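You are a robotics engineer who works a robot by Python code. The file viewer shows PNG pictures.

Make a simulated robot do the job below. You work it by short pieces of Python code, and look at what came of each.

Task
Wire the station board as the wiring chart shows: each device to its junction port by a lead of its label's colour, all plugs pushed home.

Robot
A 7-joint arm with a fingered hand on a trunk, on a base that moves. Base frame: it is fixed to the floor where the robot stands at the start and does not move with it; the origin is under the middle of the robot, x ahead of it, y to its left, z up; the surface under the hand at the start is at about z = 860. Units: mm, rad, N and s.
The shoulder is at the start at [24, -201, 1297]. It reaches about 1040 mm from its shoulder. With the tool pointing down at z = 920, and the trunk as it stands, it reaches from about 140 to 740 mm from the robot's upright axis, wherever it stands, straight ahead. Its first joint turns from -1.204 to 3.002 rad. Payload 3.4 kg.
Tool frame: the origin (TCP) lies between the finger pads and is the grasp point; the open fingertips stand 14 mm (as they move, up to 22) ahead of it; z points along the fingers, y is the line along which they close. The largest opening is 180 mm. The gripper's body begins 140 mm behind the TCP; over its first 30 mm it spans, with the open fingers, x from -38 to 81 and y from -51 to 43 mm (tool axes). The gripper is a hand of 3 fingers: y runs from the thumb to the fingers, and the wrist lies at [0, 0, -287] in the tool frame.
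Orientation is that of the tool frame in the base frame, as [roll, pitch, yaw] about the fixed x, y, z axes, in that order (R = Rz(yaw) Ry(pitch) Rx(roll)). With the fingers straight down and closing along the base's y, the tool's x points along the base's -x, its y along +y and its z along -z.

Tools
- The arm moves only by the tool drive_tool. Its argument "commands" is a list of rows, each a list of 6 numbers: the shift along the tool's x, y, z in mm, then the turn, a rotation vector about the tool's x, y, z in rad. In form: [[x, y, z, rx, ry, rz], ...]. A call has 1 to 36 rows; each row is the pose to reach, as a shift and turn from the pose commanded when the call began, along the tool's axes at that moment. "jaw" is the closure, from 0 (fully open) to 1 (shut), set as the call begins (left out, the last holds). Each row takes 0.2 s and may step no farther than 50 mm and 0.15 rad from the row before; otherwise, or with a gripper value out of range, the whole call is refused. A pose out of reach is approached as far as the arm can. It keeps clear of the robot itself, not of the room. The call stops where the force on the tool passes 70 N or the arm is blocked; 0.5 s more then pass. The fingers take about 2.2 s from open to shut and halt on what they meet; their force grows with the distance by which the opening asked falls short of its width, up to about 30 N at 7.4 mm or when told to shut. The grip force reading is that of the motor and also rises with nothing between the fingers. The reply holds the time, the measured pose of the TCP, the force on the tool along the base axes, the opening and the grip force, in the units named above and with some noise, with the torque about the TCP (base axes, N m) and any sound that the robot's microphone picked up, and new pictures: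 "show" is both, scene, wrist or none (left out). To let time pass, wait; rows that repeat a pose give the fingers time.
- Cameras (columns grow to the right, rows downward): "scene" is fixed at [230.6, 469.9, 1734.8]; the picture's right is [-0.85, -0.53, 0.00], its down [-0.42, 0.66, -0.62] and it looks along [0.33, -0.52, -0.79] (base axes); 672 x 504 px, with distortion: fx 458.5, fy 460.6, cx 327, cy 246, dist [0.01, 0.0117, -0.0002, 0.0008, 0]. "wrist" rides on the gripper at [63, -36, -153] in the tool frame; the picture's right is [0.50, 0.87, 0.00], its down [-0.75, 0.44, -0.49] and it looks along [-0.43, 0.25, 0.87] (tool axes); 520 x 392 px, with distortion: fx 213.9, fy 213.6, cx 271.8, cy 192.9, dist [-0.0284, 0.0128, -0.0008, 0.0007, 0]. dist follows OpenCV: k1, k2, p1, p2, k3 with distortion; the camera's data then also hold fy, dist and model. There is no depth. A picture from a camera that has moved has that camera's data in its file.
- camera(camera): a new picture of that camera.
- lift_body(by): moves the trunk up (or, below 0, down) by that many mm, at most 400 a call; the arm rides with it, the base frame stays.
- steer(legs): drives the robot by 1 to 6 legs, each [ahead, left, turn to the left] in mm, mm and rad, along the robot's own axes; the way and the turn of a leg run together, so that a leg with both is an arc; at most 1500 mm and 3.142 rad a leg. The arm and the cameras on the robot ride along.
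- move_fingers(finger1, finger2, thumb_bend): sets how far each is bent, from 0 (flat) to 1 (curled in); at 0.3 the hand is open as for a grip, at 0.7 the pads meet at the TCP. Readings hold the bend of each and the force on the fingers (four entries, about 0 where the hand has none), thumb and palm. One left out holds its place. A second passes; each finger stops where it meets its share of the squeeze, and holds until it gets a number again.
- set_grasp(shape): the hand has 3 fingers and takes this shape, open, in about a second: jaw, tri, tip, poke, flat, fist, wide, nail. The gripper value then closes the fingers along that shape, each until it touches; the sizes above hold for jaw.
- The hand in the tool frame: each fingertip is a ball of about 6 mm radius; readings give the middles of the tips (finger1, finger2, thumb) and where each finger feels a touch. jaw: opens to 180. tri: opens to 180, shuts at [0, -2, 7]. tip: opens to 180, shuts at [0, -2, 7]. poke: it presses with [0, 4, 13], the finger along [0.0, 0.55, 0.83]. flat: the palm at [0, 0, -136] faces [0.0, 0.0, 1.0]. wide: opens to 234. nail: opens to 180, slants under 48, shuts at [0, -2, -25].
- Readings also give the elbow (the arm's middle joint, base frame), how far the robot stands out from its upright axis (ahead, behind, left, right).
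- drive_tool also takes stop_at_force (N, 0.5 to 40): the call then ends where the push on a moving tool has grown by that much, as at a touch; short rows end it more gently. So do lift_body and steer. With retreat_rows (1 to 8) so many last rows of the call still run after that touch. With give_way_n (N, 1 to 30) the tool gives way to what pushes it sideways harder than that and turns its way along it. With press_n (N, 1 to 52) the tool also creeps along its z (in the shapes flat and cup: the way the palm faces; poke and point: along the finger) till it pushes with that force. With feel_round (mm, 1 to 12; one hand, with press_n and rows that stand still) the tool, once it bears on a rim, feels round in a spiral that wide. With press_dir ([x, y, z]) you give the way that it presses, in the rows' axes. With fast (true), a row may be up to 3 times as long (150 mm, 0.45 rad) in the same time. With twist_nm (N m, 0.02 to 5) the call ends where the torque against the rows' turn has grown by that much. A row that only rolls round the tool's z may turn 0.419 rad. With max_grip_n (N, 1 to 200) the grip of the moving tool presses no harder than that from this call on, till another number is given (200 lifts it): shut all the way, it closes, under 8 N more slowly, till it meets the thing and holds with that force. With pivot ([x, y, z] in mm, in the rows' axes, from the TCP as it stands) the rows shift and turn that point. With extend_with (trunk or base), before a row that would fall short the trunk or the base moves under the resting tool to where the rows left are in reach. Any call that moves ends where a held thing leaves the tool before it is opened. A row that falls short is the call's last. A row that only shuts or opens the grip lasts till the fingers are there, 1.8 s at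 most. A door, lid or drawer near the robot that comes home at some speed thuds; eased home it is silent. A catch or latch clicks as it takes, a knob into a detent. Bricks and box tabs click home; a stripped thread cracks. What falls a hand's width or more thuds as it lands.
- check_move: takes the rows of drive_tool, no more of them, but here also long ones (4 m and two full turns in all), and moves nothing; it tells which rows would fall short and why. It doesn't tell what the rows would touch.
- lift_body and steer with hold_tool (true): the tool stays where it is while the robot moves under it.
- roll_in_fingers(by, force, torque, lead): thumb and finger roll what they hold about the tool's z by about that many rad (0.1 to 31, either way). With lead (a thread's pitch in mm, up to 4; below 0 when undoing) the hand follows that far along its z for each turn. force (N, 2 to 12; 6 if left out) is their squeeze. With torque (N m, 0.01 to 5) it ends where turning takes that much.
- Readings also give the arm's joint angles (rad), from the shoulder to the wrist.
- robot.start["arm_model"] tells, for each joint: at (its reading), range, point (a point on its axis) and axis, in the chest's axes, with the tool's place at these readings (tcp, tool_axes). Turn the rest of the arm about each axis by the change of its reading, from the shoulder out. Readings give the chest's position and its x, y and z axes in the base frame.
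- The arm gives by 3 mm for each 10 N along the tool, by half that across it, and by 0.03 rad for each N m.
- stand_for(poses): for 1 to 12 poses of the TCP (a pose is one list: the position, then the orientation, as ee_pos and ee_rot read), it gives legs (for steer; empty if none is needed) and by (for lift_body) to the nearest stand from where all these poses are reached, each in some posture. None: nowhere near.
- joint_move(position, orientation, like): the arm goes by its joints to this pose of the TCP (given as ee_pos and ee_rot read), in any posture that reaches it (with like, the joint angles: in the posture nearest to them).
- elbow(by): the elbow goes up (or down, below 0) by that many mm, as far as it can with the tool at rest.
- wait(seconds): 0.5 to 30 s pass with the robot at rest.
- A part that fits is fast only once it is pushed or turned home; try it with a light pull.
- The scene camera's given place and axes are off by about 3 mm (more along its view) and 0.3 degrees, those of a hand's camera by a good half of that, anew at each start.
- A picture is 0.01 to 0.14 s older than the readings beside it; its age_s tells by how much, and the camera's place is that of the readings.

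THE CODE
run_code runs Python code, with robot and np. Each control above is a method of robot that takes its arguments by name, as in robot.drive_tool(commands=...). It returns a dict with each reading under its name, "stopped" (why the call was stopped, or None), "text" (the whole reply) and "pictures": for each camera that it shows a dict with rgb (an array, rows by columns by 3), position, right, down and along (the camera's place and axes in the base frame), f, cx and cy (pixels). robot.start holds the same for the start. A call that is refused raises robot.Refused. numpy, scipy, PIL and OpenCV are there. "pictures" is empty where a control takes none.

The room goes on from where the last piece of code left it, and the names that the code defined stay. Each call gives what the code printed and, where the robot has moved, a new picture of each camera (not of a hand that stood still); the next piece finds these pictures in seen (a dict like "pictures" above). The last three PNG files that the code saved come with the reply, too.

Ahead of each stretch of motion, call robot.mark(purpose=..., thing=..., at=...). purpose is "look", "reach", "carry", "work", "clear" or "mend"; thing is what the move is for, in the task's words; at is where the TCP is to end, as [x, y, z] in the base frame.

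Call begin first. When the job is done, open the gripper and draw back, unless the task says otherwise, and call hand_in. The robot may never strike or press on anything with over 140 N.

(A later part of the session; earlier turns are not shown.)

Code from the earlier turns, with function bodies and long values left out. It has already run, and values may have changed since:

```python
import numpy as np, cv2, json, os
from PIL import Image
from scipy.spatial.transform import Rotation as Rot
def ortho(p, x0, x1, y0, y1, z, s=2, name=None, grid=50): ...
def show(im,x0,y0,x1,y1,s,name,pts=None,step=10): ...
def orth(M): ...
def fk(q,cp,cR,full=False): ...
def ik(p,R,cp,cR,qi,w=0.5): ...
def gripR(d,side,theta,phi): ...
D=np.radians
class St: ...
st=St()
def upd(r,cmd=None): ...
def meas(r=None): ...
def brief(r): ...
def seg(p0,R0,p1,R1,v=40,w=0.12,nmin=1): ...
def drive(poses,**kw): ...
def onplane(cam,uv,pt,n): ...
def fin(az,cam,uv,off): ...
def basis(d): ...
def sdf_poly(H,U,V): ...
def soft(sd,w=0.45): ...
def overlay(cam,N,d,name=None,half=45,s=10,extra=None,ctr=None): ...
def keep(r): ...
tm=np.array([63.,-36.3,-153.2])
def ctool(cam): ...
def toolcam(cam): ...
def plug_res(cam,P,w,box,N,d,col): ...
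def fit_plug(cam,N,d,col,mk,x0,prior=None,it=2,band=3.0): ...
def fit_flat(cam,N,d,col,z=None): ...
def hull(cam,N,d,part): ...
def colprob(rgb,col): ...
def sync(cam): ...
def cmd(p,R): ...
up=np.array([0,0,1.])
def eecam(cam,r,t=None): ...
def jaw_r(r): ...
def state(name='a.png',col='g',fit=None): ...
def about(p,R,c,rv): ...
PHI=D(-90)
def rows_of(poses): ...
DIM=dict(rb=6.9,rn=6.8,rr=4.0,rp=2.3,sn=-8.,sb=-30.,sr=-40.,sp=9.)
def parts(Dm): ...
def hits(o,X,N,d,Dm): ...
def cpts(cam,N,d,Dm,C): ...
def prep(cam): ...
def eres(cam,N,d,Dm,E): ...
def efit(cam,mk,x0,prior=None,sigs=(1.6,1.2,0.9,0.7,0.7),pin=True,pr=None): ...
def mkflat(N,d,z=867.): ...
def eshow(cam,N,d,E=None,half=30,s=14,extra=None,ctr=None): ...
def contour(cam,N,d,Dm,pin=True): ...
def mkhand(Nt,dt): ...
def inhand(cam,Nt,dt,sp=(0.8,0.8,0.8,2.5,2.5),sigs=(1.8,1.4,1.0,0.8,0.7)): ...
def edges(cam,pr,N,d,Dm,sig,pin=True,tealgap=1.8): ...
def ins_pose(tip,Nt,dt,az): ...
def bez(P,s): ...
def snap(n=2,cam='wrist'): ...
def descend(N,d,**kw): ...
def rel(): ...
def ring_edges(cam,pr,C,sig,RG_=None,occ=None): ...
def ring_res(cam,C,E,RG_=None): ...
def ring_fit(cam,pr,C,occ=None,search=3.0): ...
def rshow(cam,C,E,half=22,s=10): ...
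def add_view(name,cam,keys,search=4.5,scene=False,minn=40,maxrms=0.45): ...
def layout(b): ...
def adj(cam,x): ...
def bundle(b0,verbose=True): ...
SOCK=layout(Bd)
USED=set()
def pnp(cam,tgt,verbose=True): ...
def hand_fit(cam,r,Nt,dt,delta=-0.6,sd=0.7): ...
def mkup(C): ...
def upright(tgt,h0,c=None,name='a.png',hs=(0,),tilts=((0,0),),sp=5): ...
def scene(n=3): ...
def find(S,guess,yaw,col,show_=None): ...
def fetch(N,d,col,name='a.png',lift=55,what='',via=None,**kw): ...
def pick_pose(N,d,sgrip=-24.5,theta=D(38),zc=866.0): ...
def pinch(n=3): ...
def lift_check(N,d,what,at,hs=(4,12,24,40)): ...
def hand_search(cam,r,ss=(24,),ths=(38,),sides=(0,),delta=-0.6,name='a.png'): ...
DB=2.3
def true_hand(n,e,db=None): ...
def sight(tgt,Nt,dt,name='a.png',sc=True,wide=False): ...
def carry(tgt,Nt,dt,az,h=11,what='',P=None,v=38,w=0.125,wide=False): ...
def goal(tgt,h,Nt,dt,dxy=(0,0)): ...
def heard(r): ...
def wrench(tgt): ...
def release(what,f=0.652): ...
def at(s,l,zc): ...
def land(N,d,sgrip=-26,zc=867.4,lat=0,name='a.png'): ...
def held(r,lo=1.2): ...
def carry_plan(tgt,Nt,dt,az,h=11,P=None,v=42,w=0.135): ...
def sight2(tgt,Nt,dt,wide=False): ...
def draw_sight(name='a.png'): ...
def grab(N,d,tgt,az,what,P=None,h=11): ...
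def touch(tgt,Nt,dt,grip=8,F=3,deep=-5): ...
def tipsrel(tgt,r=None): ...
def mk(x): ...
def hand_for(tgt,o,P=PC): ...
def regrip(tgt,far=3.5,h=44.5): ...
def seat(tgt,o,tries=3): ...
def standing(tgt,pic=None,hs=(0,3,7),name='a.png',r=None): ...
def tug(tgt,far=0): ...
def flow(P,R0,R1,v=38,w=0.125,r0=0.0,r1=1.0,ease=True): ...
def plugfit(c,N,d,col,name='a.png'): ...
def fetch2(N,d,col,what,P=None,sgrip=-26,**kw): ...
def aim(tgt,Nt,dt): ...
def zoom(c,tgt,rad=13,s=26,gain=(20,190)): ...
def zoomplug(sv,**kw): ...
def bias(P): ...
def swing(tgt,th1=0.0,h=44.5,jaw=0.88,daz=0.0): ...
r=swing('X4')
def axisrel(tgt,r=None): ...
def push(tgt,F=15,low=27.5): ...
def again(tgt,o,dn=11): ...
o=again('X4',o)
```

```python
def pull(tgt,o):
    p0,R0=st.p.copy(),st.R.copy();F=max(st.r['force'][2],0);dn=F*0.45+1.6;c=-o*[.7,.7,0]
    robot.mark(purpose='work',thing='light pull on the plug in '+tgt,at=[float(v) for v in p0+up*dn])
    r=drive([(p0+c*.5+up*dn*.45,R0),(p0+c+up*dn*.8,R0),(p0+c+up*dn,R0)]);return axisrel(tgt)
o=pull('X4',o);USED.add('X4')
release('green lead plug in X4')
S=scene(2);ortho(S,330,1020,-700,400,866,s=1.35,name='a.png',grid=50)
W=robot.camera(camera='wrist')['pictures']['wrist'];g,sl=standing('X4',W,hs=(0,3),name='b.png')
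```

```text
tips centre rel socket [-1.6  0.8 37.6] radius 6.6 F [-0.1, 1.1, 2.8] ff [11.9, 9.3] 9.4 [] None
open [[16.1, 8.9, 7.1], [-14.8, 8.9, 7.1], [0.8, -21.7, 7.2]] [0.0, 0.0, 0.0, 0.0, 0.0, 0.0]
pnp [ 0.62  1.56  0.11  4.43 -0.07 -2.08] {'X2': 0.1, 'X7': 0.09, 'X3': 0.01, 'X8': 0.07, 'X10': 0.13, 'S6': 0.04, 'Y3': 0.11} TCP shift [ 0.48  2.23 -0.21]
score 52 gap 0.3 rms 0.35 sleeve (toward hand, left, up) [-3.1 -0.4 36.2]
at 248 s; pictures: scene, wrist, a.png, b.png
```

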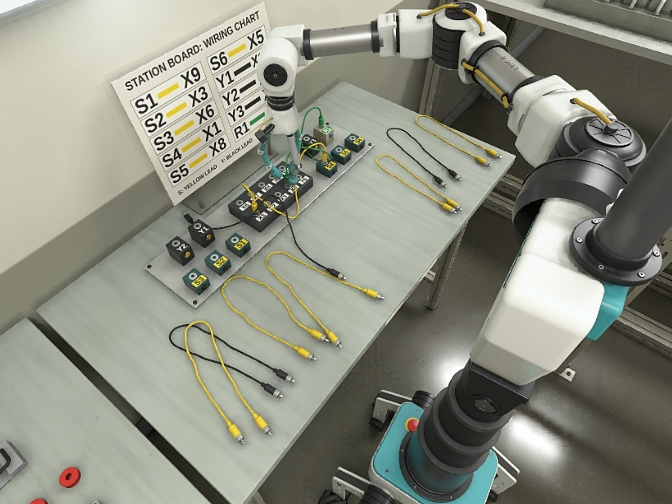

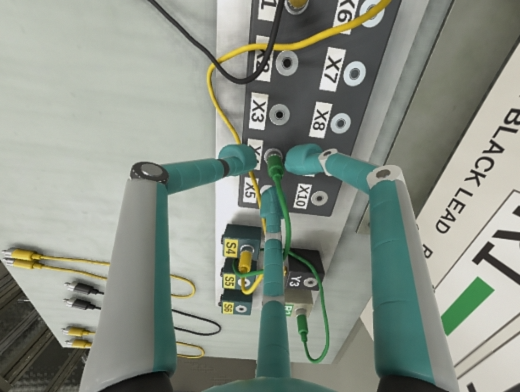

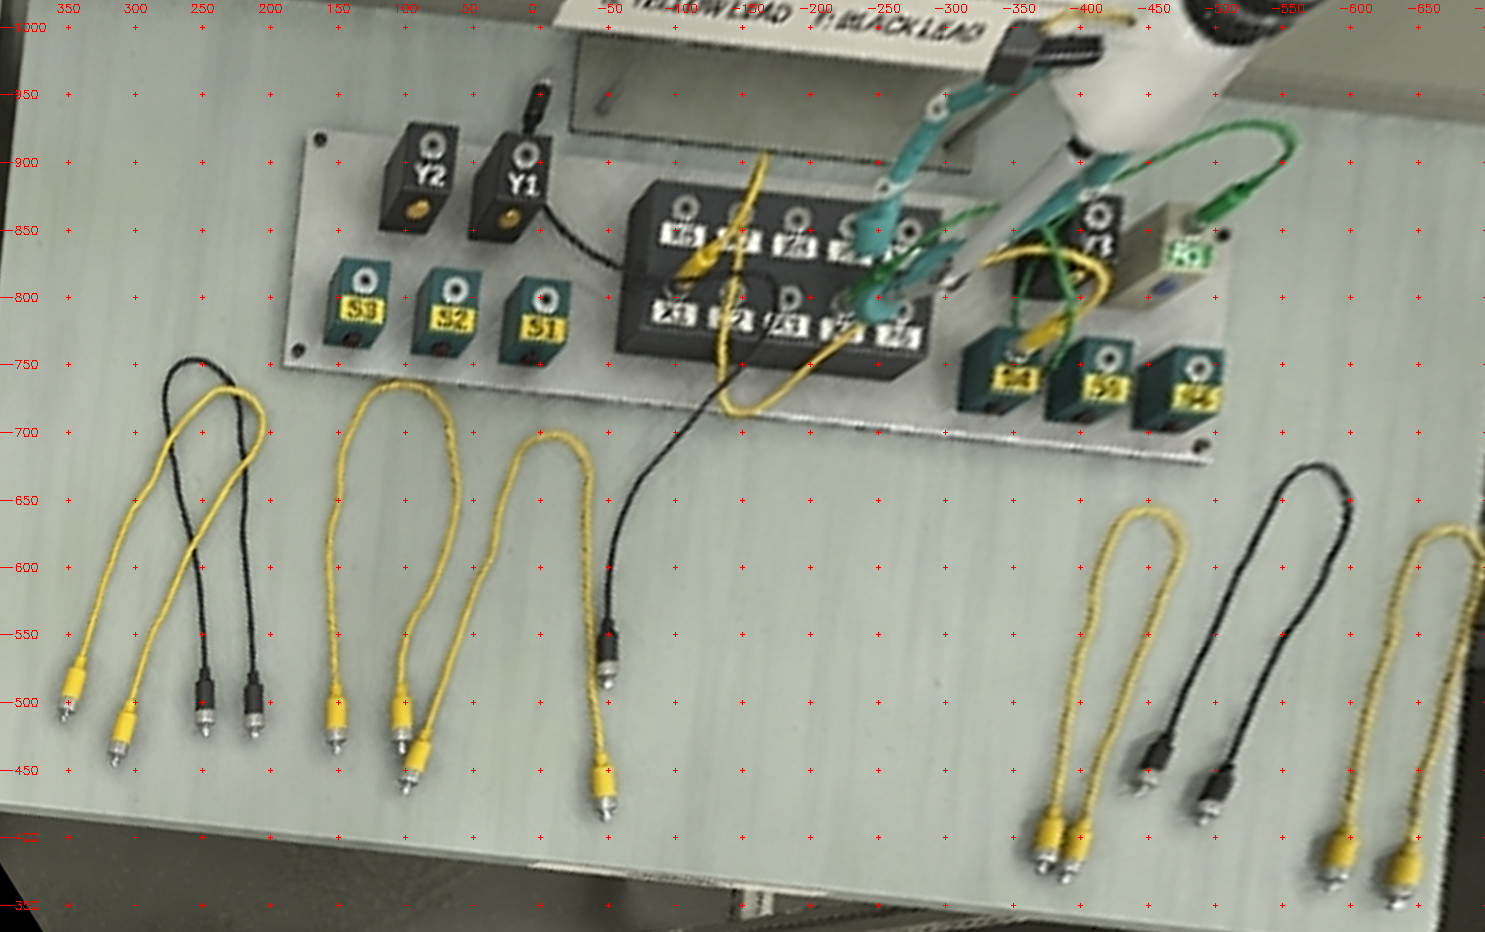

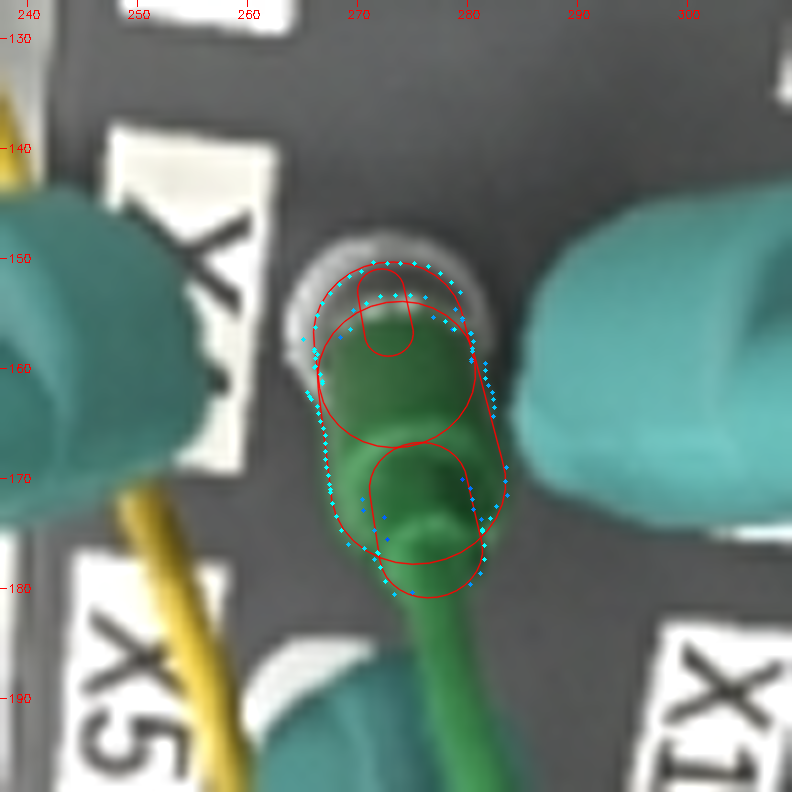

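```python
N,d=find(S,(419,-47),0,'y')
UPP=lambda p0,pre:[p0+np.array([0,0,150.]),pre+[70,0,130]]
N,d=fetch2(N,d,'y','first plug of a yellow lead for S1',P=UPP)
if N is not None and st.rms<0.45 and st.nE>70: N,d=land(N,d,zc=866.5,name='b.png')
```

```text
plug [420.3  -47.94 867.  ] yaw 4.1 rms 0.37 n=148
t 250.9 stop None pos [461.8, -34.1, 897.9] rot [-2.235, -0.003, 1.645] F [0.0, 0.4, -0.7] M [-0.01, -0.01, 0.0] open 19.5 gf 0.2 
   ff [0.0, 0.0, 0.0, 0.0, 0.1, 0.0] tips [[16.1, 8.9, 7.1], [-14.8, 8.9, 7.1], [0.8, -21.7, 7.2]] bend [0.65, 0.65, 0.63] q [1.302, 0.508, -1.803, 1.422, -1.089, 1.777, -2.299]
   extra {"joints allow a turn about the tool's z of": [5.585, -0.698]}
plug [421.2 -48.7 867. ] yaw 4.5 rms 0.32 n=111 moved [ 0.9 -0.8  0. ]
t 252.3 stop None pos [448.0, -48.4, 877.7] rot [-2.237, 0.003, 1.651] F [-0.2, -0.1, 3.9] M [0.02, 0.01, 0.03] open 18.0 gf 1.4 
   ff [2.0, 1.9, 0.0, 0.1, 0.0, 0.0] tips [[15.0, 6.1, 6.7], [-15.5, 7.3, 7.0], [0.8, -21.7, 7.2]] bend [0.65, 0.65, 0.63] q [1.272, 0.534, -1.817, 1.445, -1.127, 1.752, -2.313]
   extra {'touch': [[12.8, 9.5, 14.4], [-13.1, 10.4, 13.7], None], "joints allow a turn about the tool's z of": [5.585, -0.698]}
plug [419.72 -49.53 867.  ] yaw 4.0 rms 0.31 n=112 moved [-1.5 -0.8  0. ]
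tips in plug frame [[-26.6, 14.1, 1.7], [-27.5, -16.4, 0.7], [-9.2, -0.2, 23.3]]
at 252 s; pictures: scene, wrist, a.png, b.png
```

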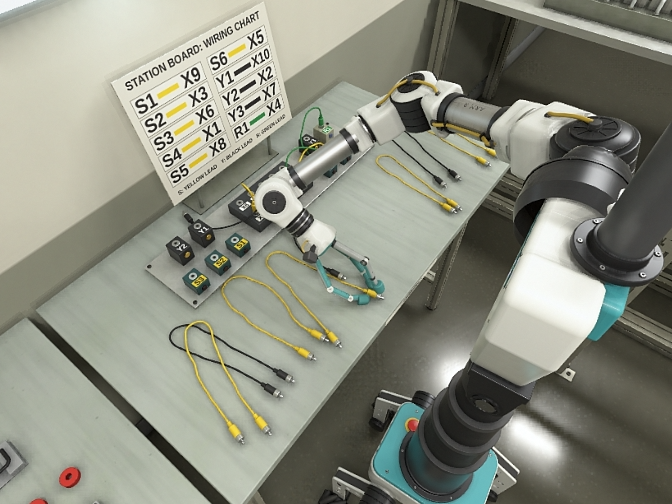

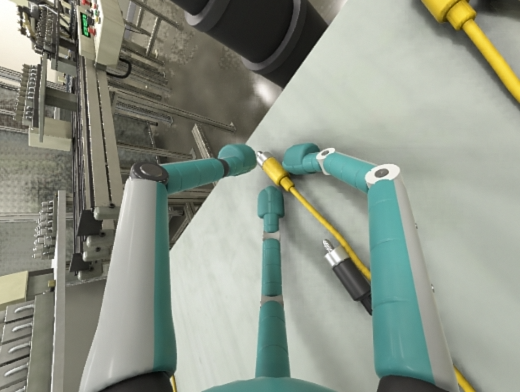

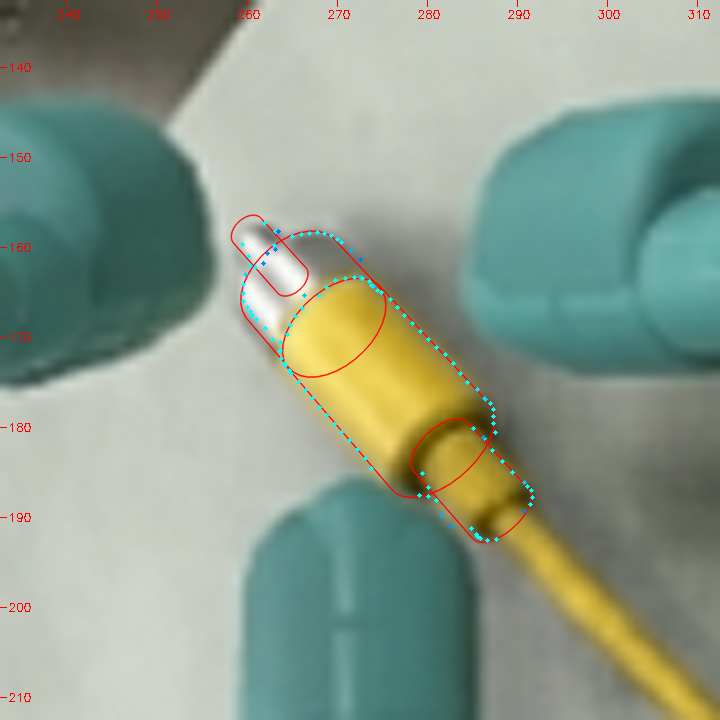

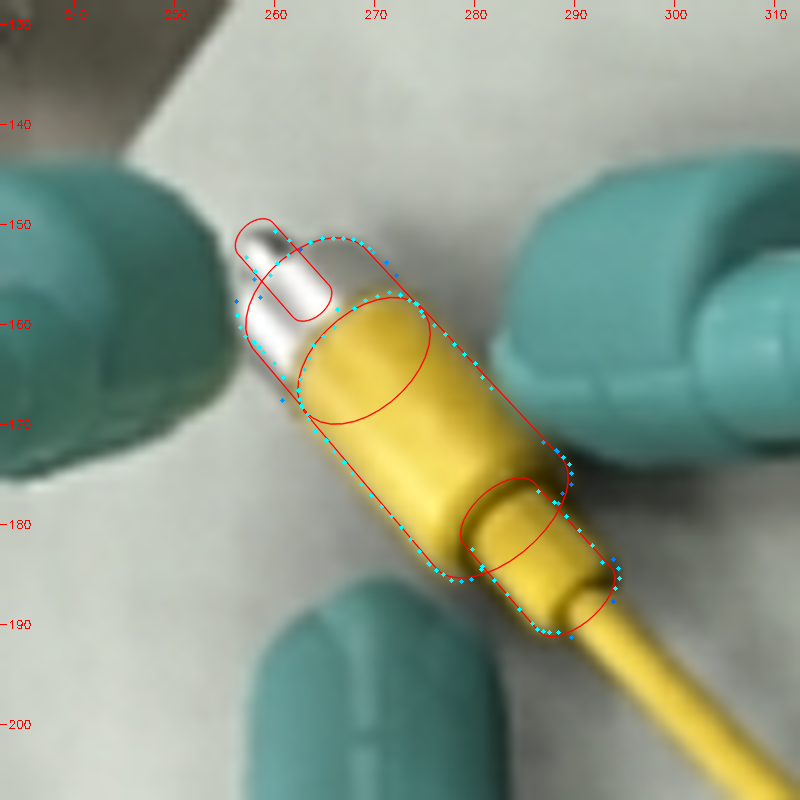

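```python
def ease():
    """bring the tips' load on the table to a light touch, and centre them"""
    ff=np.mean(st.r['finger forces'][:2]);T=st.T;lft=np.cross(up,-d)
    dz=0 if 0.15<ff<1.3 else (-1.2 if ff<=0.15 else min((ff-0.7)*1.2,3));dl=-T[:2,1].mean();ds=-26.6-T[:2,0].mean()
    if dz or abs(dl)>1.6 or abs(ds)>2.2:
        r=drive([(st.p+up*dz+lft*dl+d*(ds if abs(ds)>1.2 else 0),st.R)],max_grip_n=9);print('eased',dz,r['ee_pos'],r['force'],r['finger forces'][:2])
def place(N,d,tgt,az,what,P=None,h=11):
    Nt,dt=grab(N,d,tgt,az,what,P,h)
    if Nt is None:return None,None
    if not aim(tgt,Nt,dt): draw_sight('a.png');print('NOT AIMED');return Nt,dt
    sv=st.sv;r=touch(tgt,Nt,dt,F=3.5,grip=9);Nt2,dt2=sight2(tgt,Nt,dt);draw_sight('b.png');Image.fromarray(zoomplug(st.sv)).save('c.png');sv,st.sv=st.sv,sv;draw_sight('a.png');st.sv=sv
    return Nt2,dt2
ease()
Nt,dt=place(N,d,'S1',D(0),'yellow plug to S1')
```

```text
eased 1.5 [447.9, -46.5, 878.7] [-1.2, -0.6, 3.8] [1.3, 1.9]
  pinch 254.0 [0.0, 0.0] [[13.1, 6.7, 6.7], [-12.4, 5.6, 8.2]] None Fz 1.06
  pinch 254.9 [4.1, 4.0] [[14.6, 7.0, 9.2], [-8.4, 4.2, 7.0]] [[10.0, 7.1, 9.2], [-3.3, 5.0, 8.0], None] Fz -0.13
half width 11.5 centre 3.1 tips z [867.3 870.9]
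doubtful pinch
at 255 s; pictures: scene, wrist
```

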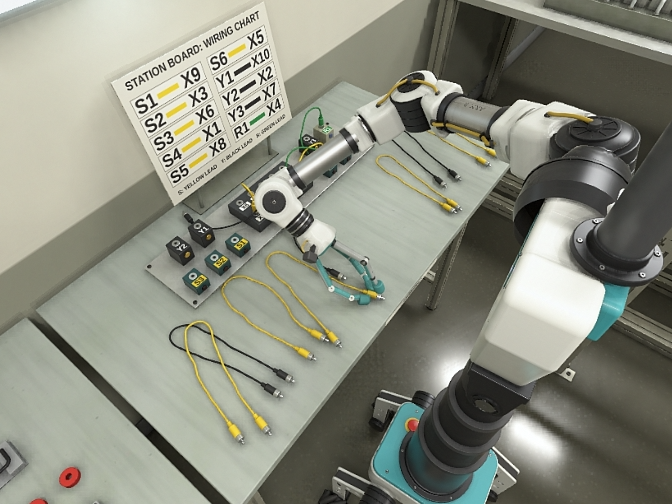

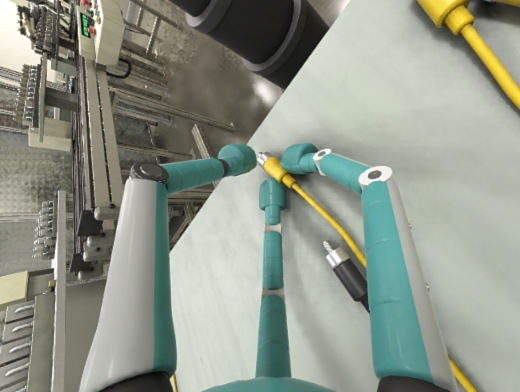

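```python
def grab(N,d,tgt,az,what,P=None,h=11):
    """pinch, then carry to the hover over the socket and sight"""
    st.az=az;p,R=meas();Nt,dt=R.T@(N-p),R.T@d;p_,R_=st.p,st.R;st.p,st.R=p,R
    ps,ph,Rh=carry_plan(tgt,Nt,dt,az,h,P)
    t=robot.check_move(commands=rows_of(ps+[(ph-up*(h+8),Rh)]))['text'];st.p,st.R=p_,R_
    if 'every row is in reach' not in t: print(t);return None,None
    if not(min(st.r['finger forces'][:2])>3.2 and st.r['fingertips'][0][0]-st.r['fingertips'][1][0]<25) and not pinch(3): print('no firm pinch');return None,None
    T=np.array(st.r['fingertips'][:2]);p,R=meas();hw=np.linalg.norm(T[0]-T[1])/2;zt=(T@R.T+p)[:,2]
    print('half width %.1f centre %.1f tips z'%(hw,T[:,0].mean()),zt.round(1))
    if not(10<hw<12.8) or abs(T[:,0].mean())>4.5 or zt.mean()>869.8: print('doubtful pinch');return None,None
    Pm=T.mean(0);v=Nt-Pm;Nt=Pm+dt*(v@dt)
    st.p,st.R=meas();ps,ph,Rh=carry_plan(tgt,Nt,dt,az,h,P)
    robot.mark(purpose='carry',thing=what,at=[float(v) for v in ph-up*(h+3)])
    r=drive(ps,show='both');brief(r)
    if r['stopped'] or not held(r): print('NOT HELD?');return None,None
    return sight2(tgt,Nt,dt)
Nt,dt=place(N,d,'S1',D(0),'yellow plug to S1')
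```

```text
half width 11.6 centre 3.1 tips z [867.3 870.9]
t 258.6 stop None pos [769.0, 8.2, 945.9] rot [2.476, 0.011, 1.584] F [-0.5, -0.2, -0.8] M [0.0, -0.02, 0.0] open 16.8 gf 4.1 
   ff [4.3, 4.2, 0.0, 0.0, 0.0, 0.0] tips [[15.9, 6.5, 8.6], [-7.1, 4.5, 7.0], [0.8, -21.7, 7.2]] bend [0.65, 0.69, 0.63] q [1.62, 0.539, -1.785, 1.862, -2.285, 1.265, -1.66]
   extra {'touch': [[11.0, 7.0, 9.3], [-2.7, 6.2, 8.0], None], "joints allow a turn about the tool's z of": [5.411, -1.92]}
score 48 N [ 1.5  -8.54 27.  ] theta 35.4 side -7.0 tip [  0.28 -14.28  35.1 ] off x 0.0 n -0.3 s -24.0 rms 0.28 n=87
score 41 N [  2.43 -11.1   25.58] theta 42.1 side -4.6 tip [  1.62 -17.78  32.98] off x -0.0 n -0.4 s -24.4 rms 0.32 n=73
pnp [ 0.7   1.51 -0.25  1.66 -0.04  1.  ] {'X6': 0.14, 'X3': 0.06, 'X8': 0.01, 'X9': 0.05, 'X10': 0.07, 'S1': 0.07, 'S2': 0.22, 'Y2': 0.07} TCP shift [ 0.76  1.8  -0.35]
tip - socket [ 2.1 -2.1 12.8] pin dir [ 0.05 -0.13 -0.99] 1.3 s
Traceback (most recent call last):
  File "code107", line 18, in <module>
    Nt,dt=place(N,d,'S1',D(0),'yellow plug to S1')
          ~~~~~^^^^^^^^^^^^^^^^^^^^^^^^^^^^^^^^^^^
  File "code106", line 12, in place
    sv=st.sv;r=touch(tgt,Nt,dt,F=3.5,grip=9);Nt2,dt2=sight2(tgt,Nt,dt);draw_sight('b.png');Image.fromarray(zoomplug(st.sv)).save('c.png');sv,st.sv=st.sv,sv;draw_sight('a.png');st.sv=sv
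               ~~~~~^^^^^^^^^^^^^^^^^^^^^^^^
  File "code87", line 47, in touch
    r=drive(ps,stop_at_force=F,max_grip_n=grip,show='wrist');brief(r)
  File "code6", line 24, in drive
    r=robot.drive_tool(commands=rows_of(poses),**kw)
Refused: row 1 steps farther than a row can; nothing moved
at 259 s; pictures: scene, wrist
```

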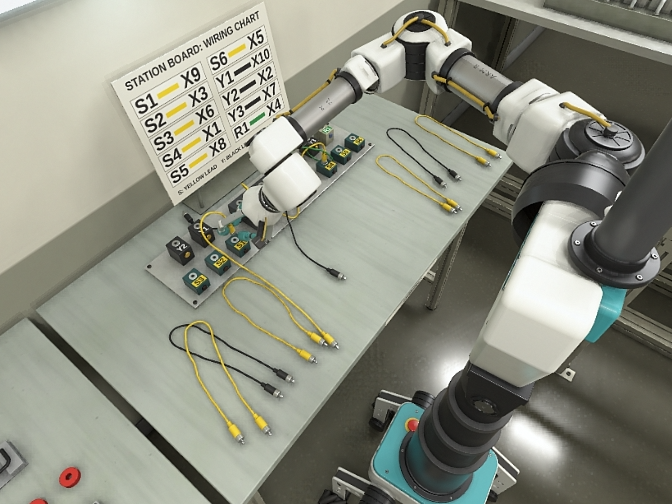

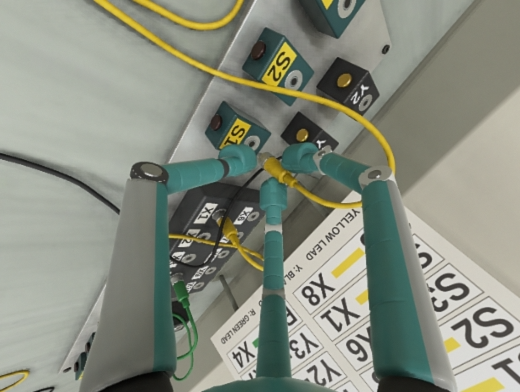

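```python
def dense(poses,v=46,w=0.14):
    out=[];p,R=st.p,st.R
    for q,Q in poses:
        out+=seg(p,R,q,Q,v=v,w=w);p,R=q,Q
    return out
def drive(poses,**kw):
    poses=dense(poses,49,0.147);r=robot.drive_tool(commands=rows_of(poses),**kw)
    return upd(r,poses[-1])
def fresh():
    W=robot.camera(camera='wrist')['pictures']['wrist'];st.r=dict(st.r);st.r['pictures']={'wrist':W}
def lower(tgt,Nt,dt):
    sv=st.sv;r=touch(tgt,Nt,dt,F=3.5,grip=9);Nt2,dt2=sight2(tgt,Nt,dt);draw_sight('b.png');Image.fromarray(zoomplug(st.sv)).save('c.png');sv,st.sv=st.sv,sv;draw_sight('a.png');st.sv=sv
    return Nt2,dt2
def place(N,d,tgt,az,what,P=None,h=11):
    Nt,dt=grab(N,d,tgt,az,what,P,h)
    if Nt is None:return None,None
    if not aim(tgt,Nt,dt): draw_sight('a.png');print('NOT AIMED');return Nt,dt
    return lower(tgt,Nt,dt)
Nt,dt=st.sv[3],st.sv[4]
fresh();Nt,dt=sight2('S1',Nt,dt)
if aim('S1',Nt,dt):Nt,dt=lower('S1',Nt,dt)
else:draw_sight()
```

```text
score 52 N [ 1.55 -8.42 26.81] theta 35.6 side -6.7 tip [  0.38 -14.2   34.89] off x -0.1 n -0.2 s -23.7 rms 0.27 n=89
score 52 N [ 1.55 -8.41 26.8 ] theta 35.6 side -6.7 tip [  0.39 -14.19  34.88] off x -0.1 n -0.3 s -23.7 rms 0.27 n=89
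pnp [ 0.7   1.51 -0.24  1.67  0.01  1.03] {'X6': 0.15, 'X3': 0.05, 'X8': 0.01, 'X9': 0.07, 'X10': 0.08, 'S1': 0.07, 'S2': 0.22, 'Y2': 0.06} TCP shift [ 0.76  1.8  -0.35]
tip - socket [ 2.1 -2.  13. ] pin dir [ 0.05 -0.12 -0.99] 1.3 s
t 261.0 stop stopped in row 9: the force on the tool changed by as much as was asked; the commanded pose now lies on the row's line, as far along as the tool got pos [767.8, 7.6, 930.9] rot [2.524, -0.114, 1.405] F [-0.3, -0.8, 1.7] M [-0.01, -0.02, 0.01] open 17.5 gf 4.9 
   ff [4.6, 4.4, 0.0, 0.0, 0.1, 0.0] tips [[16.5, 6.9, 9.2], [-6.3, 6.3, 7.1], [0.8, -21.7, 7.2]] bend [0.65, 0.69, 0.63] q [1.562, 0.541, -1.742, 1.829, -2.278, 1.278, -1.494]
   extra {'touch': [[10.9, 7.7, 9.1], [-1.7, 6.7, 7.4], None], "joints allow a turn about the tool's z of": [5.236, -1.92], 'stopped in row 9': "the force on the tool changed by as much as was asked; the commanded pose now lies on the row's line, as far along as the tool got"}
tip - socket by the readings [ 0.8  0.7 -1.9] []
score 45 N [ 1.53 -7.76 25.86] theta 37.7 side -8.3 tip [  0.09 -13.8   33.69] off x -0.2 n -0.5 s -23.1 rms 0.36 n=86
score 42 N [ 1.65 -7.86 25.83] theta 37.7 side -8.1 tip [  0.24 -13.91  33.67] off x -0.2 n -0.6 s -23.1 rms 0.38 n=86
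pnp [ 0.51  2.07 -0.38 -0.71  0.88  2.22] {'X3': 0.03, 'X8': 0.09, 'X9': 0.1, 'X10': 0.2, 'S1': 0.11, 'S2': 0.06, 'Y1': 0.07, 'Y2': 0.03} TCP shift [ 0.57  2.23 -0.43]
tip - socket [-1.1  0.3 -1.2] pin dir [-0.04 -0.03 -1.  ] 1.3 s
at 261 s; pictures: scene, wrist, b.png, c.png, a.png
```

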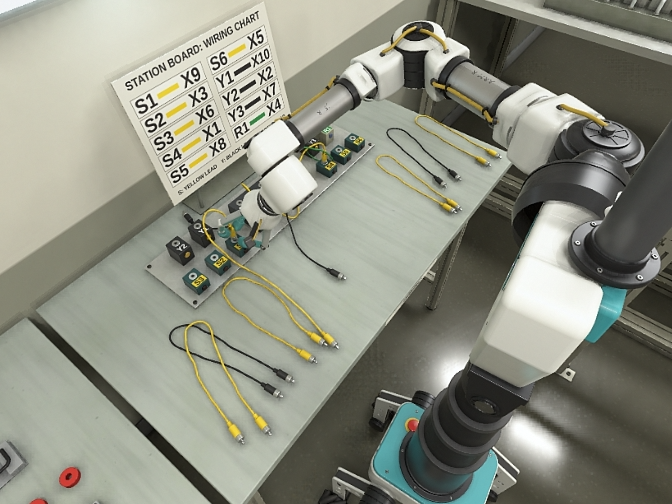

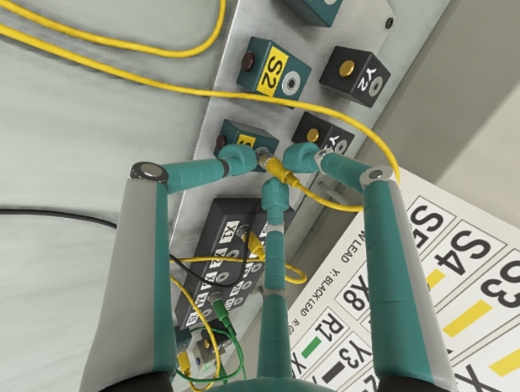

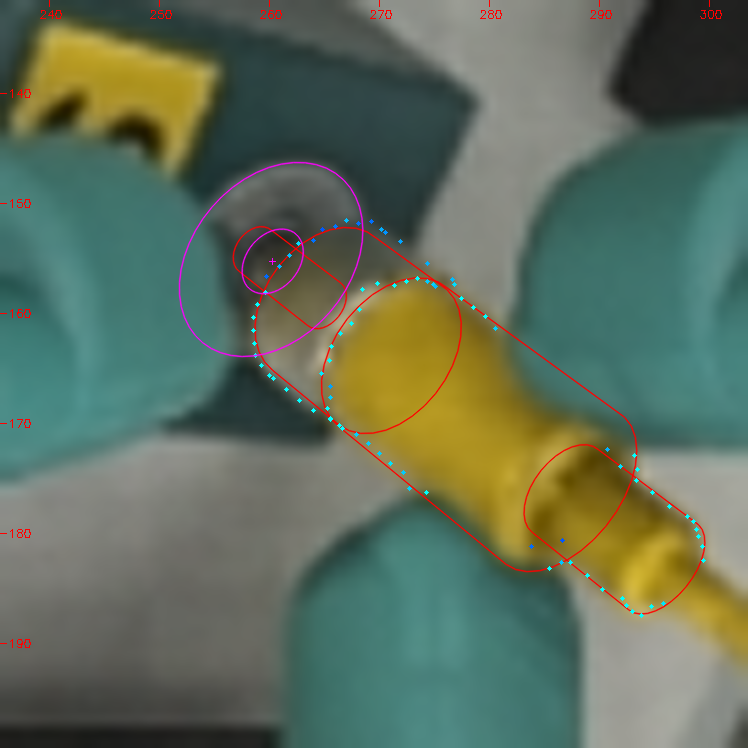

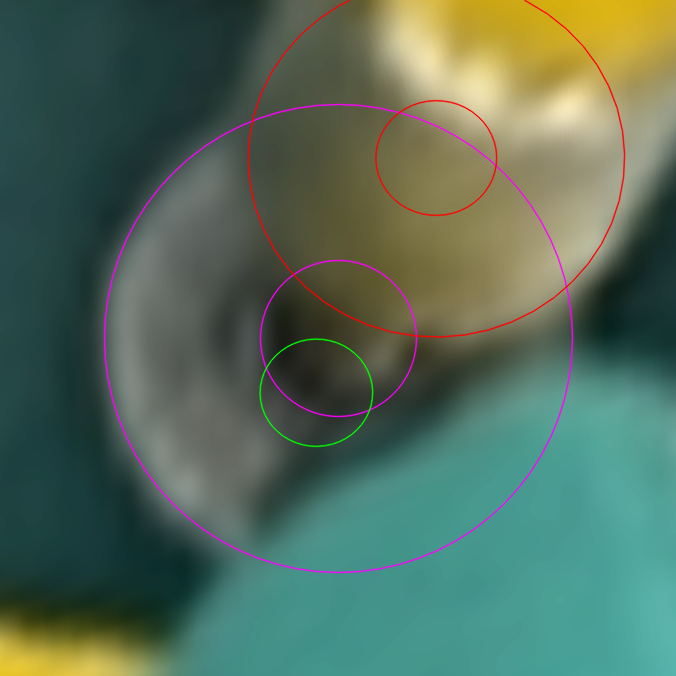

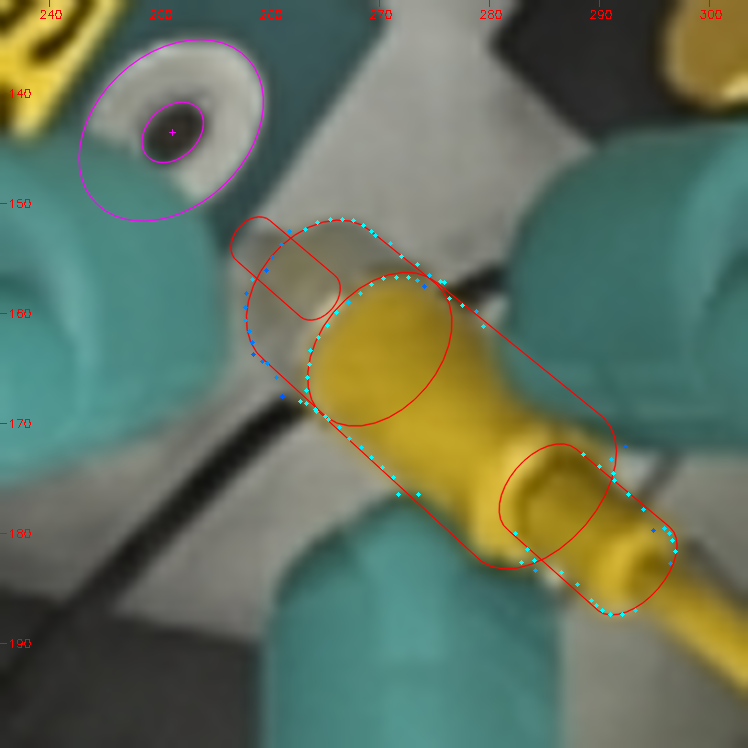

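```python
g,sl=standing('S1',hs=(7,9),name='a.png')
```

```text
pnp [ 0.51  2.07 -0.38 -0.71  0.88  2.22] {'X3': 0.03, 'X8': 0.09, 'X9': 0.1, 'X10': 0.2, 'S1': 0.11, 'S2': 0.06, 'Y1': 0.07, 'Y2': 0.03} TCP shift [ 0.57  2.23 -0.43]
score 50 gap 6.7 rms 0.34 sleeve (toward hand, left, up) [-4.5 -0.5 42.4]
at 261 s; pictures: a.png
```

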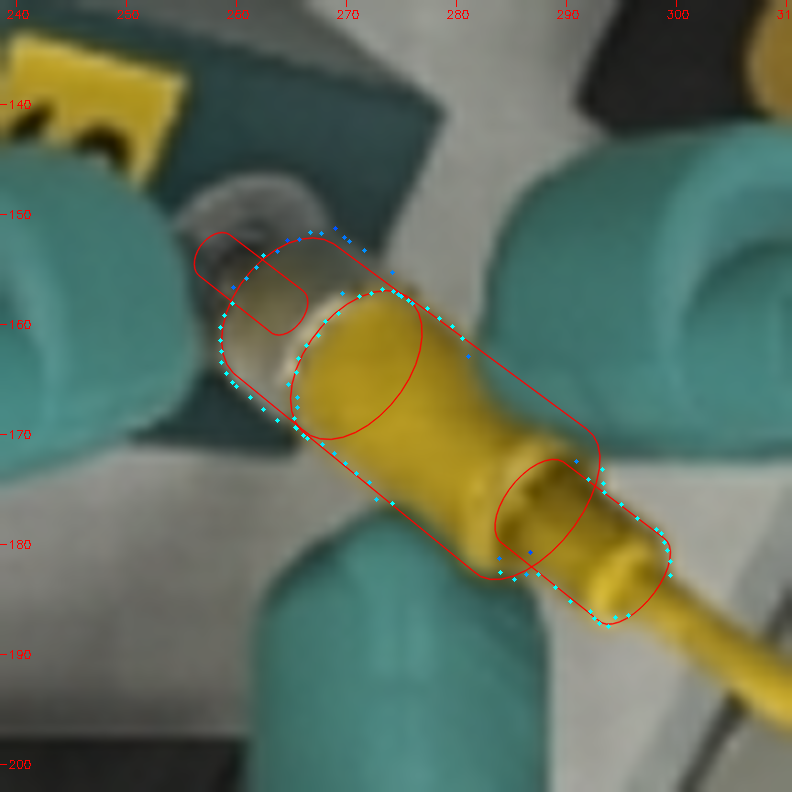

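```python
def push(tgt,low=29.8):
    p,R=meas();o=p+st.dp+R@bias(np.array([0,0,7.]))-SOCK[tgt];q=st.p-o*[1,1,0];R0=st.R.copy()
    hs=o[2]+(low-o[2])*np.array([.15,.35,.55,.72,.88,1.0])
    r=drive([(st.p,R0)]+[(q+up*(h-o[2]),R0) for h in hs],jaw=1,max_grip_n=12,show='wrist');return axisrel(tgt)
def pull(tgt,o):
    p0,R0=st.p.copy(),st.R.copy();F=max(st.r['force'][2],0);dn=F*0.5+3.2;c=-o*[.6,.6,0]
    robot.mark(purpose='work',thing='light pull on the plug in '+tgt,at=[float(v) for v in p0+up*dn])
    r=drive([(p0+c*.5+up*dn*.45,R0),(p0+c+up*dn*.8,R0),(p0+c+up*dn,R0)]);return axisrel(tgt)
def home(tgt,what,**kw):
    r=swing(tgt,**kw)
    if r is None:return False
    g,sl=standing(tgt,hs=(7,),name='a.png')
    if not(2<g<10.5) or np.linalg.norm(sl[:2])>7.5: print('PLUG NOT STANDING?');return False
    return home2(tgt,what)
def home2(tgt,what):
    o=push(tgt);snap_=bool(heard(st.r))
    if not snap_ and st.r['force'][2]<26 and o[2]>35.5:
        o=again(tgt,o,dn=float(np.clip((24-st.r['force'][2])*0.45,1.5,7)));snap_=bool(heard(st.r))
    if not snap_: print('NO SNAP');return False
    o2=pull(tgt,o)
    if o2[2]-o[2]>3 and st.r['force'][2]>-1: print('CAME UP?');return False
    USED.add(tgt);release(what);fresh();g,sl=standing(tgt,hs=(0,3),name='b.png');return True
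ok=home('S1','yellow plug in S1')
S=scene(1);ortho(S,330,1020,-500,400,866,s=1.5,name='c.png',grid=50);0
```

```text
t 263.1 stop None pos [778.4, 10.8, 950.4] rot [3.137, -0.002, 1.571] F [-0.5, -0.1, 0.0] M [0.01, 0.02, 0.01] open 21.8 gf 0.0 
   ff [0.1, 0.1, 0.0, 0.0, 0.0, 0.1] tips [[14.7, 8.6, 8.5], [-13.8, 8.7, 7.3], [-0.5, -17.7, 6.8]] bend [0.65, 0.65, 0.65] q [1.564, 0.374, -1.648, 1.159, -1.562, 1.475, -2.356]
   extra {"joints allow a turn about the tool's z of": [5.236, -0.524]}
pnp [ 1.6   0.72 -1.04  4.88  1.77  1.11] {'X7': 0.25, 'X3': 0.12, 'X9': 0.07, 'X10': 0.05, 'S1': 0.16, 'S2': 0.04, 'S3': 0.13, 'Y2': 0.24} TCP shift [ 1.4   1.51 -1.41]
hand axis rel socket [ 0.7  0.1 45.1]
pnp [ 1.6   0.72 -1.04  4.88  1.77  1.11] {'X7': 0.25, 'X3': 0.12, 'X9': 0.07, 'X10': 0.05, 'S1': 0.16, 'S2': 0.04, 'S3': 0.13, 'Y2': 0.24} TCP shift [ 1.4   1.51 -1.41]
score 30 gap 24.0 rms 0.47 sleeve (toward hand, left, up) [-0.4  8.5 59.6]
PLUG NOT STANDING?
at 263 s; pictures: scene, wrist, a.png, c.png
```

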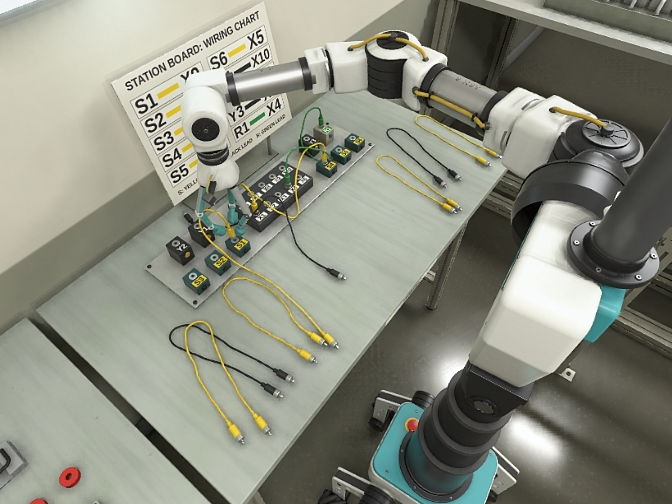

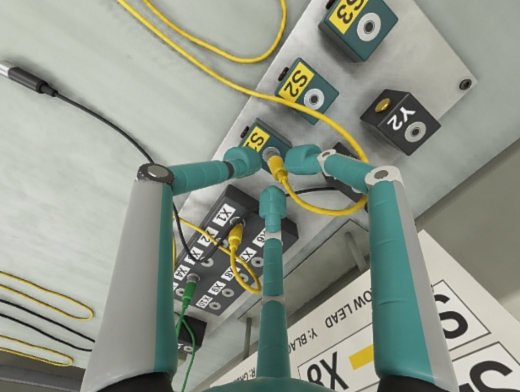

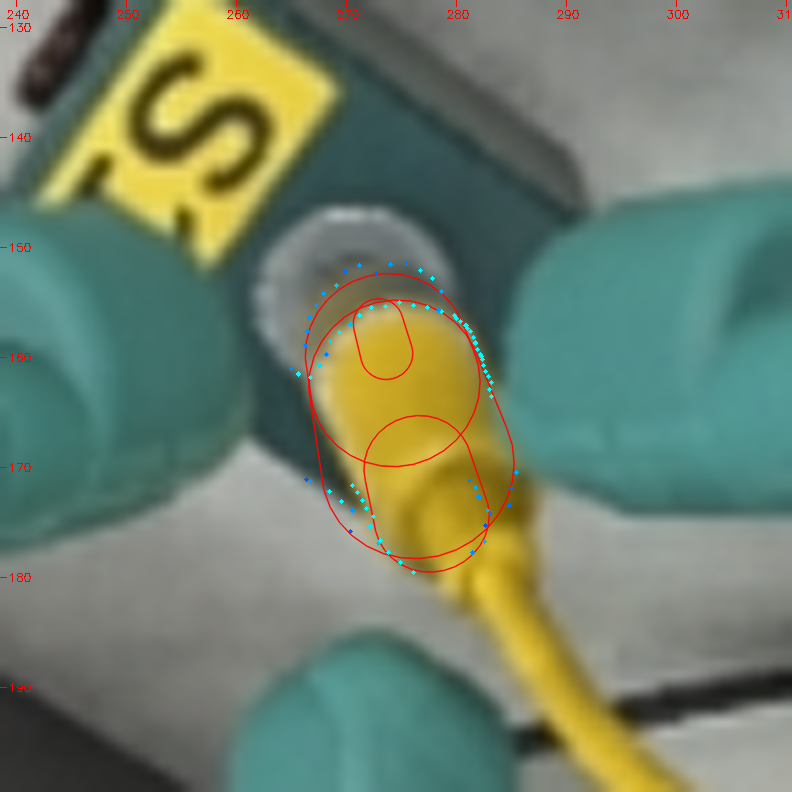

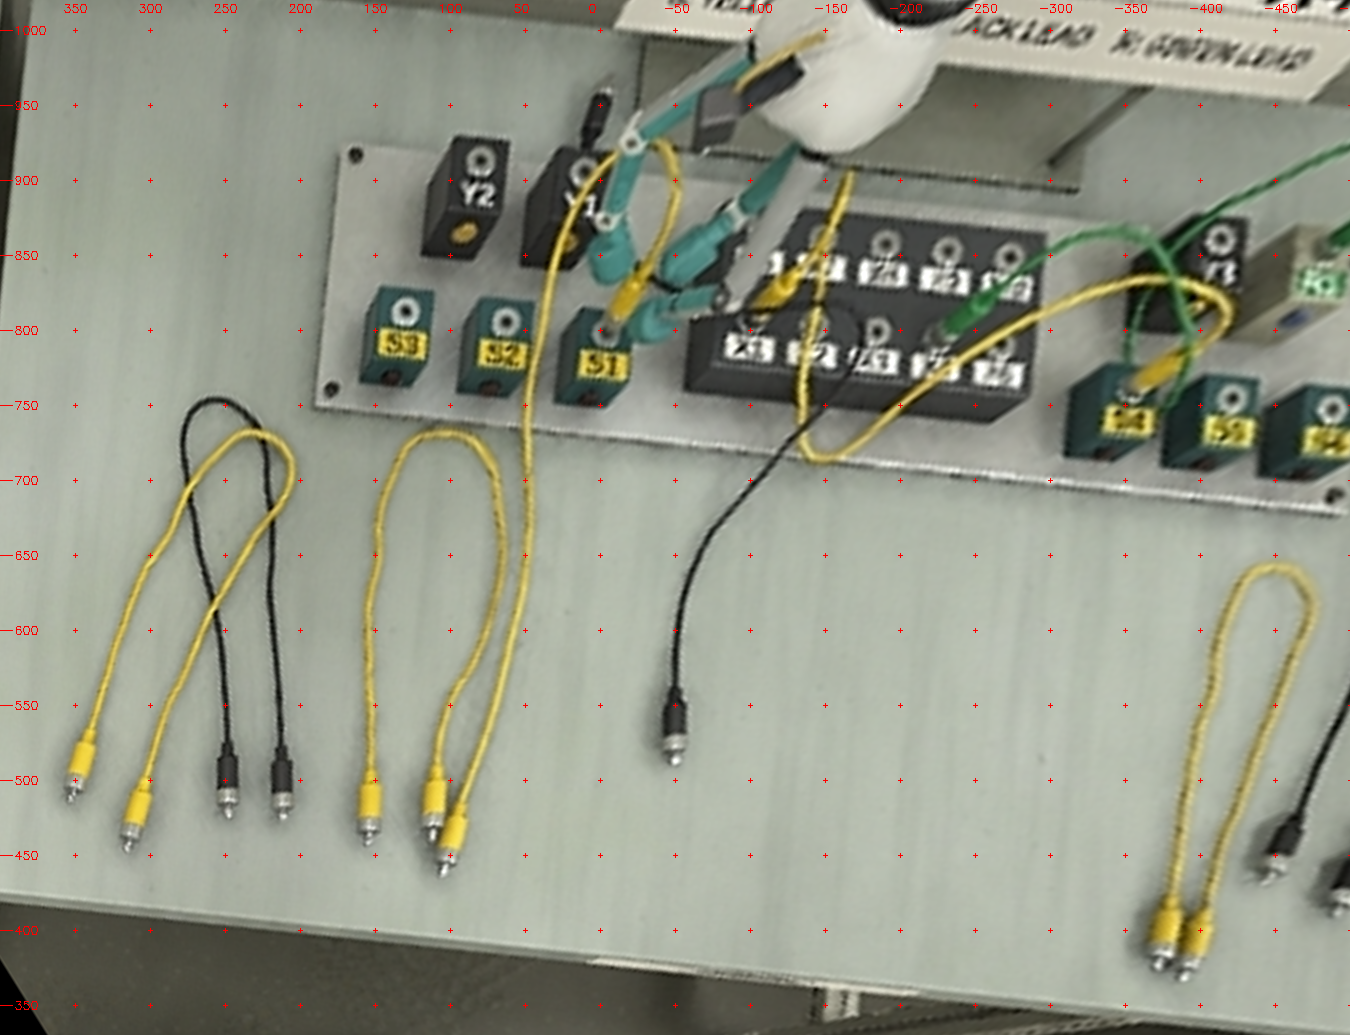

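```python
def lean(tgt,gap=6.7,name='a.png',c=None,sg=1.0):
    """tilt of a plug that stands in its socket, seen from above"""
    c=c or st.cam;M=SOCK[tgt];pr=prep(c);best=[]
    def mk(x):
        e=np.array([x[3]/30,x[4]/30,-1.]);e/=np.linalg.norm(e);return M+[x[0],x[1],0]-e*x[2],e
    for tx,ty in [(0,0)]+[(a*np.cos(b),a*np.sin(b)) for a in(2.8,5.5) for b in np.arange(6)*np.pi/3+a]:
        (n,e),x,E,rms=efit(c,mk,[0,0,gap,tx,ty],prior=lambda x:np.r_[x[:2]/0.3,(x[2]-gap)/sg,x[3:]/20],pin=False,pr=pr,sigs=(1.6,1.0,0.8))
        res=np.abs(eres(c,n,e,DIM,E))/np.sqrt(E[3]);best.append(((E[3]*np.exp(-(res/0.45)**2)).sum(),n,e,E,rms,x))
    best.sort(key=lambda b:-b[0]);sc,n,e,E,rms,x=best[0]
    print('score %.0f gap %.1f rms %.2f'%(sc,x[2],rms),'sleeve rel socket',(n-e*37-M).round(1),'others',[('%.0f'%b[0],(b[1]-b[2]*37-M)[:2].round(1).tolist()) for b in best[1:5]])
    if name:Image.fromarray(eshow(c,n,e,E,half=36,s=11)).save(name)
    return sc,n-e*37-M
sc,sl=lean('S1')
```

```text
score 48 gap 6.8 rms 0.41 sleeve rel socket [ 9.8  1.2 42.7] others [('34', [2.3, 6.8]), ('19', [0.4, 3.9]), ('19', [4.0, 2.7]), ('15', [-0.5, -0.1])]
at 263 s; pictures: a.png
```

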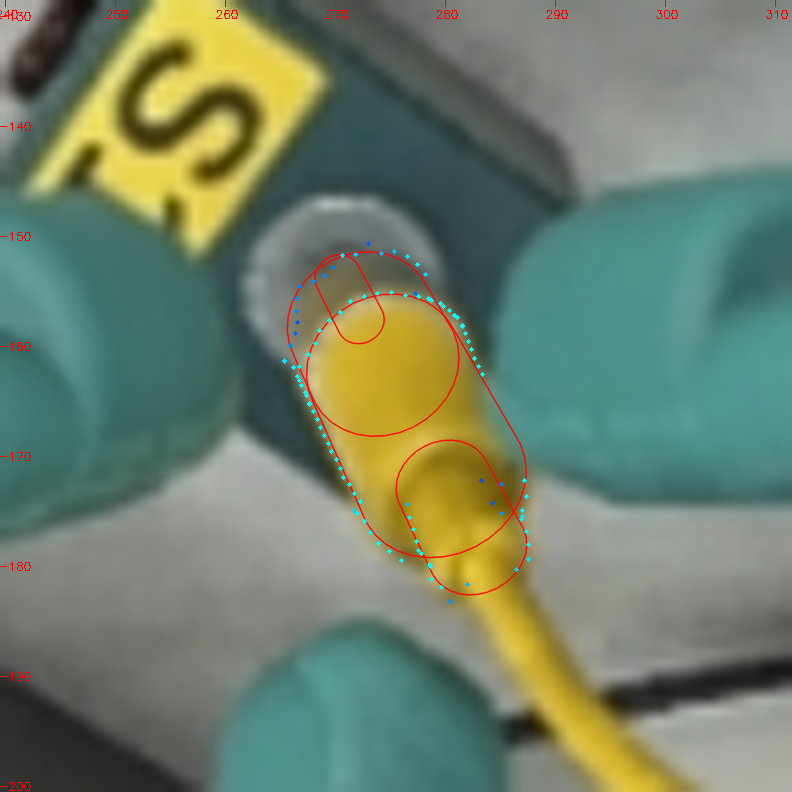

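```python
def push(tgt,sl=None,low=29.8):
    P1=bias(np.array([0,0,7.]));p,R=meas();o=p+st.dp+R@P1-SOCK[tgt];R0=st.R.copy();q=st.p-o   # q + offset = command that puts the tips' centre there
    if sl is not None and (np.linalg.norm((sl-o)[:2])>2.2 or abs(sl[2]+1-o[2])>3):
        o=np.r_[sl[:2],sl[2]+1.0];drive([((st.p+q+o)/2,R0),(q+o,R0)])
    ps=[(st.p,R0)]
    if np.linalg.norm(o[:2])>3: ps+=[(q+o*[.5,.5,1]-up*0.3,R0),(q+o*[.1,.1,1]-up*0.8,R0)]
    ps+=[(q+up*h,R0) for h in o[2]+(low-o[2])*np.array([.15,.35,.55,.72,.88,1.0])]
    r=drive(ps,jaw=1,max_grip_n=12,show='wrist');return axisrel(tgt)
def home2(tgt,what,sl=None):
    o=push(tgt,sl);snap_=bool(heard(st.r))
    if not snap_ and 8<st.r['force'][2]<26 and o[2]>35.5:
        o=again(tgt,o,dn=float(np.clip((24-st.r['force'][2])*0.45,1.5,7)));snap_=bool(heard(st.r))
    if not snap_: print('NO SNAP');return False
    o2=pull(tgt,o)
    if o2[2]-o[2]>3 and st.r['force'][2]>-1: print('CAME UP?');return False
    USED.add(tgt);release(what);fresh();st.cam=pnp(eecam(st.r['pictures']['wrist'],st.r),tgt)[0];lean(tgt,gap=0,sg=3,name='b.png');return True
def home(tgt,what,**kw):
    r=swing(tgt,**kw)
    if r is None:return False
    sc,sl=lean(tgt,name='a.png')
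    if sc<36 or np.linalg.norm(sl[:2])>12 or not 40<sl[2]<47: print('PLUG NOT STANDING?');return False
    return home2(tgt,what,sl)
ok=home2('S1','yellow plug in S1',sl)
```

```text
tips centre rel socket [ 2.2 -0.5 35.6] radius 7.4 F [1.7, 0.1, 9.6] ff [14.0, 13.0] 12.2 ['heard: snap'] None
   tips centre rel socket [ 1.1 -2.5 34.6] radius 7.4 F [1.1, 0.9, 0.6] ff [12.8, 11.8] 11.3 [] None
open [[15.3, 9.5, 8.0], [-15.0, 9.1, 6.8], [-0.3, -20.8, 6.8]] [0.0, 0.1, 0.0, 0.0, 0.1, 0.0]
pnp [0.51 1.38 1.   2.99 1.39 2.03] {'X7': 0.15, 'X3': 0.06, 'X9': 0.09, 'X10': 0.07, 'S2': 0.01, 'S3': 0.12, 'Y2': 0.18} TCP shift [0.42 1.91 0.76]
score 62 gap -0.2 rms 0.39 sleeve rel socket [ 0.1 -1.1 36.7] others [('61', [0.2, -1.2]), ('56', [0.4, -1.1]), ('51', [-5.7, 5.8]), ('49', [-4.0, 1.2])]
at 269 s; pictures: scene, wrist, b.png
```

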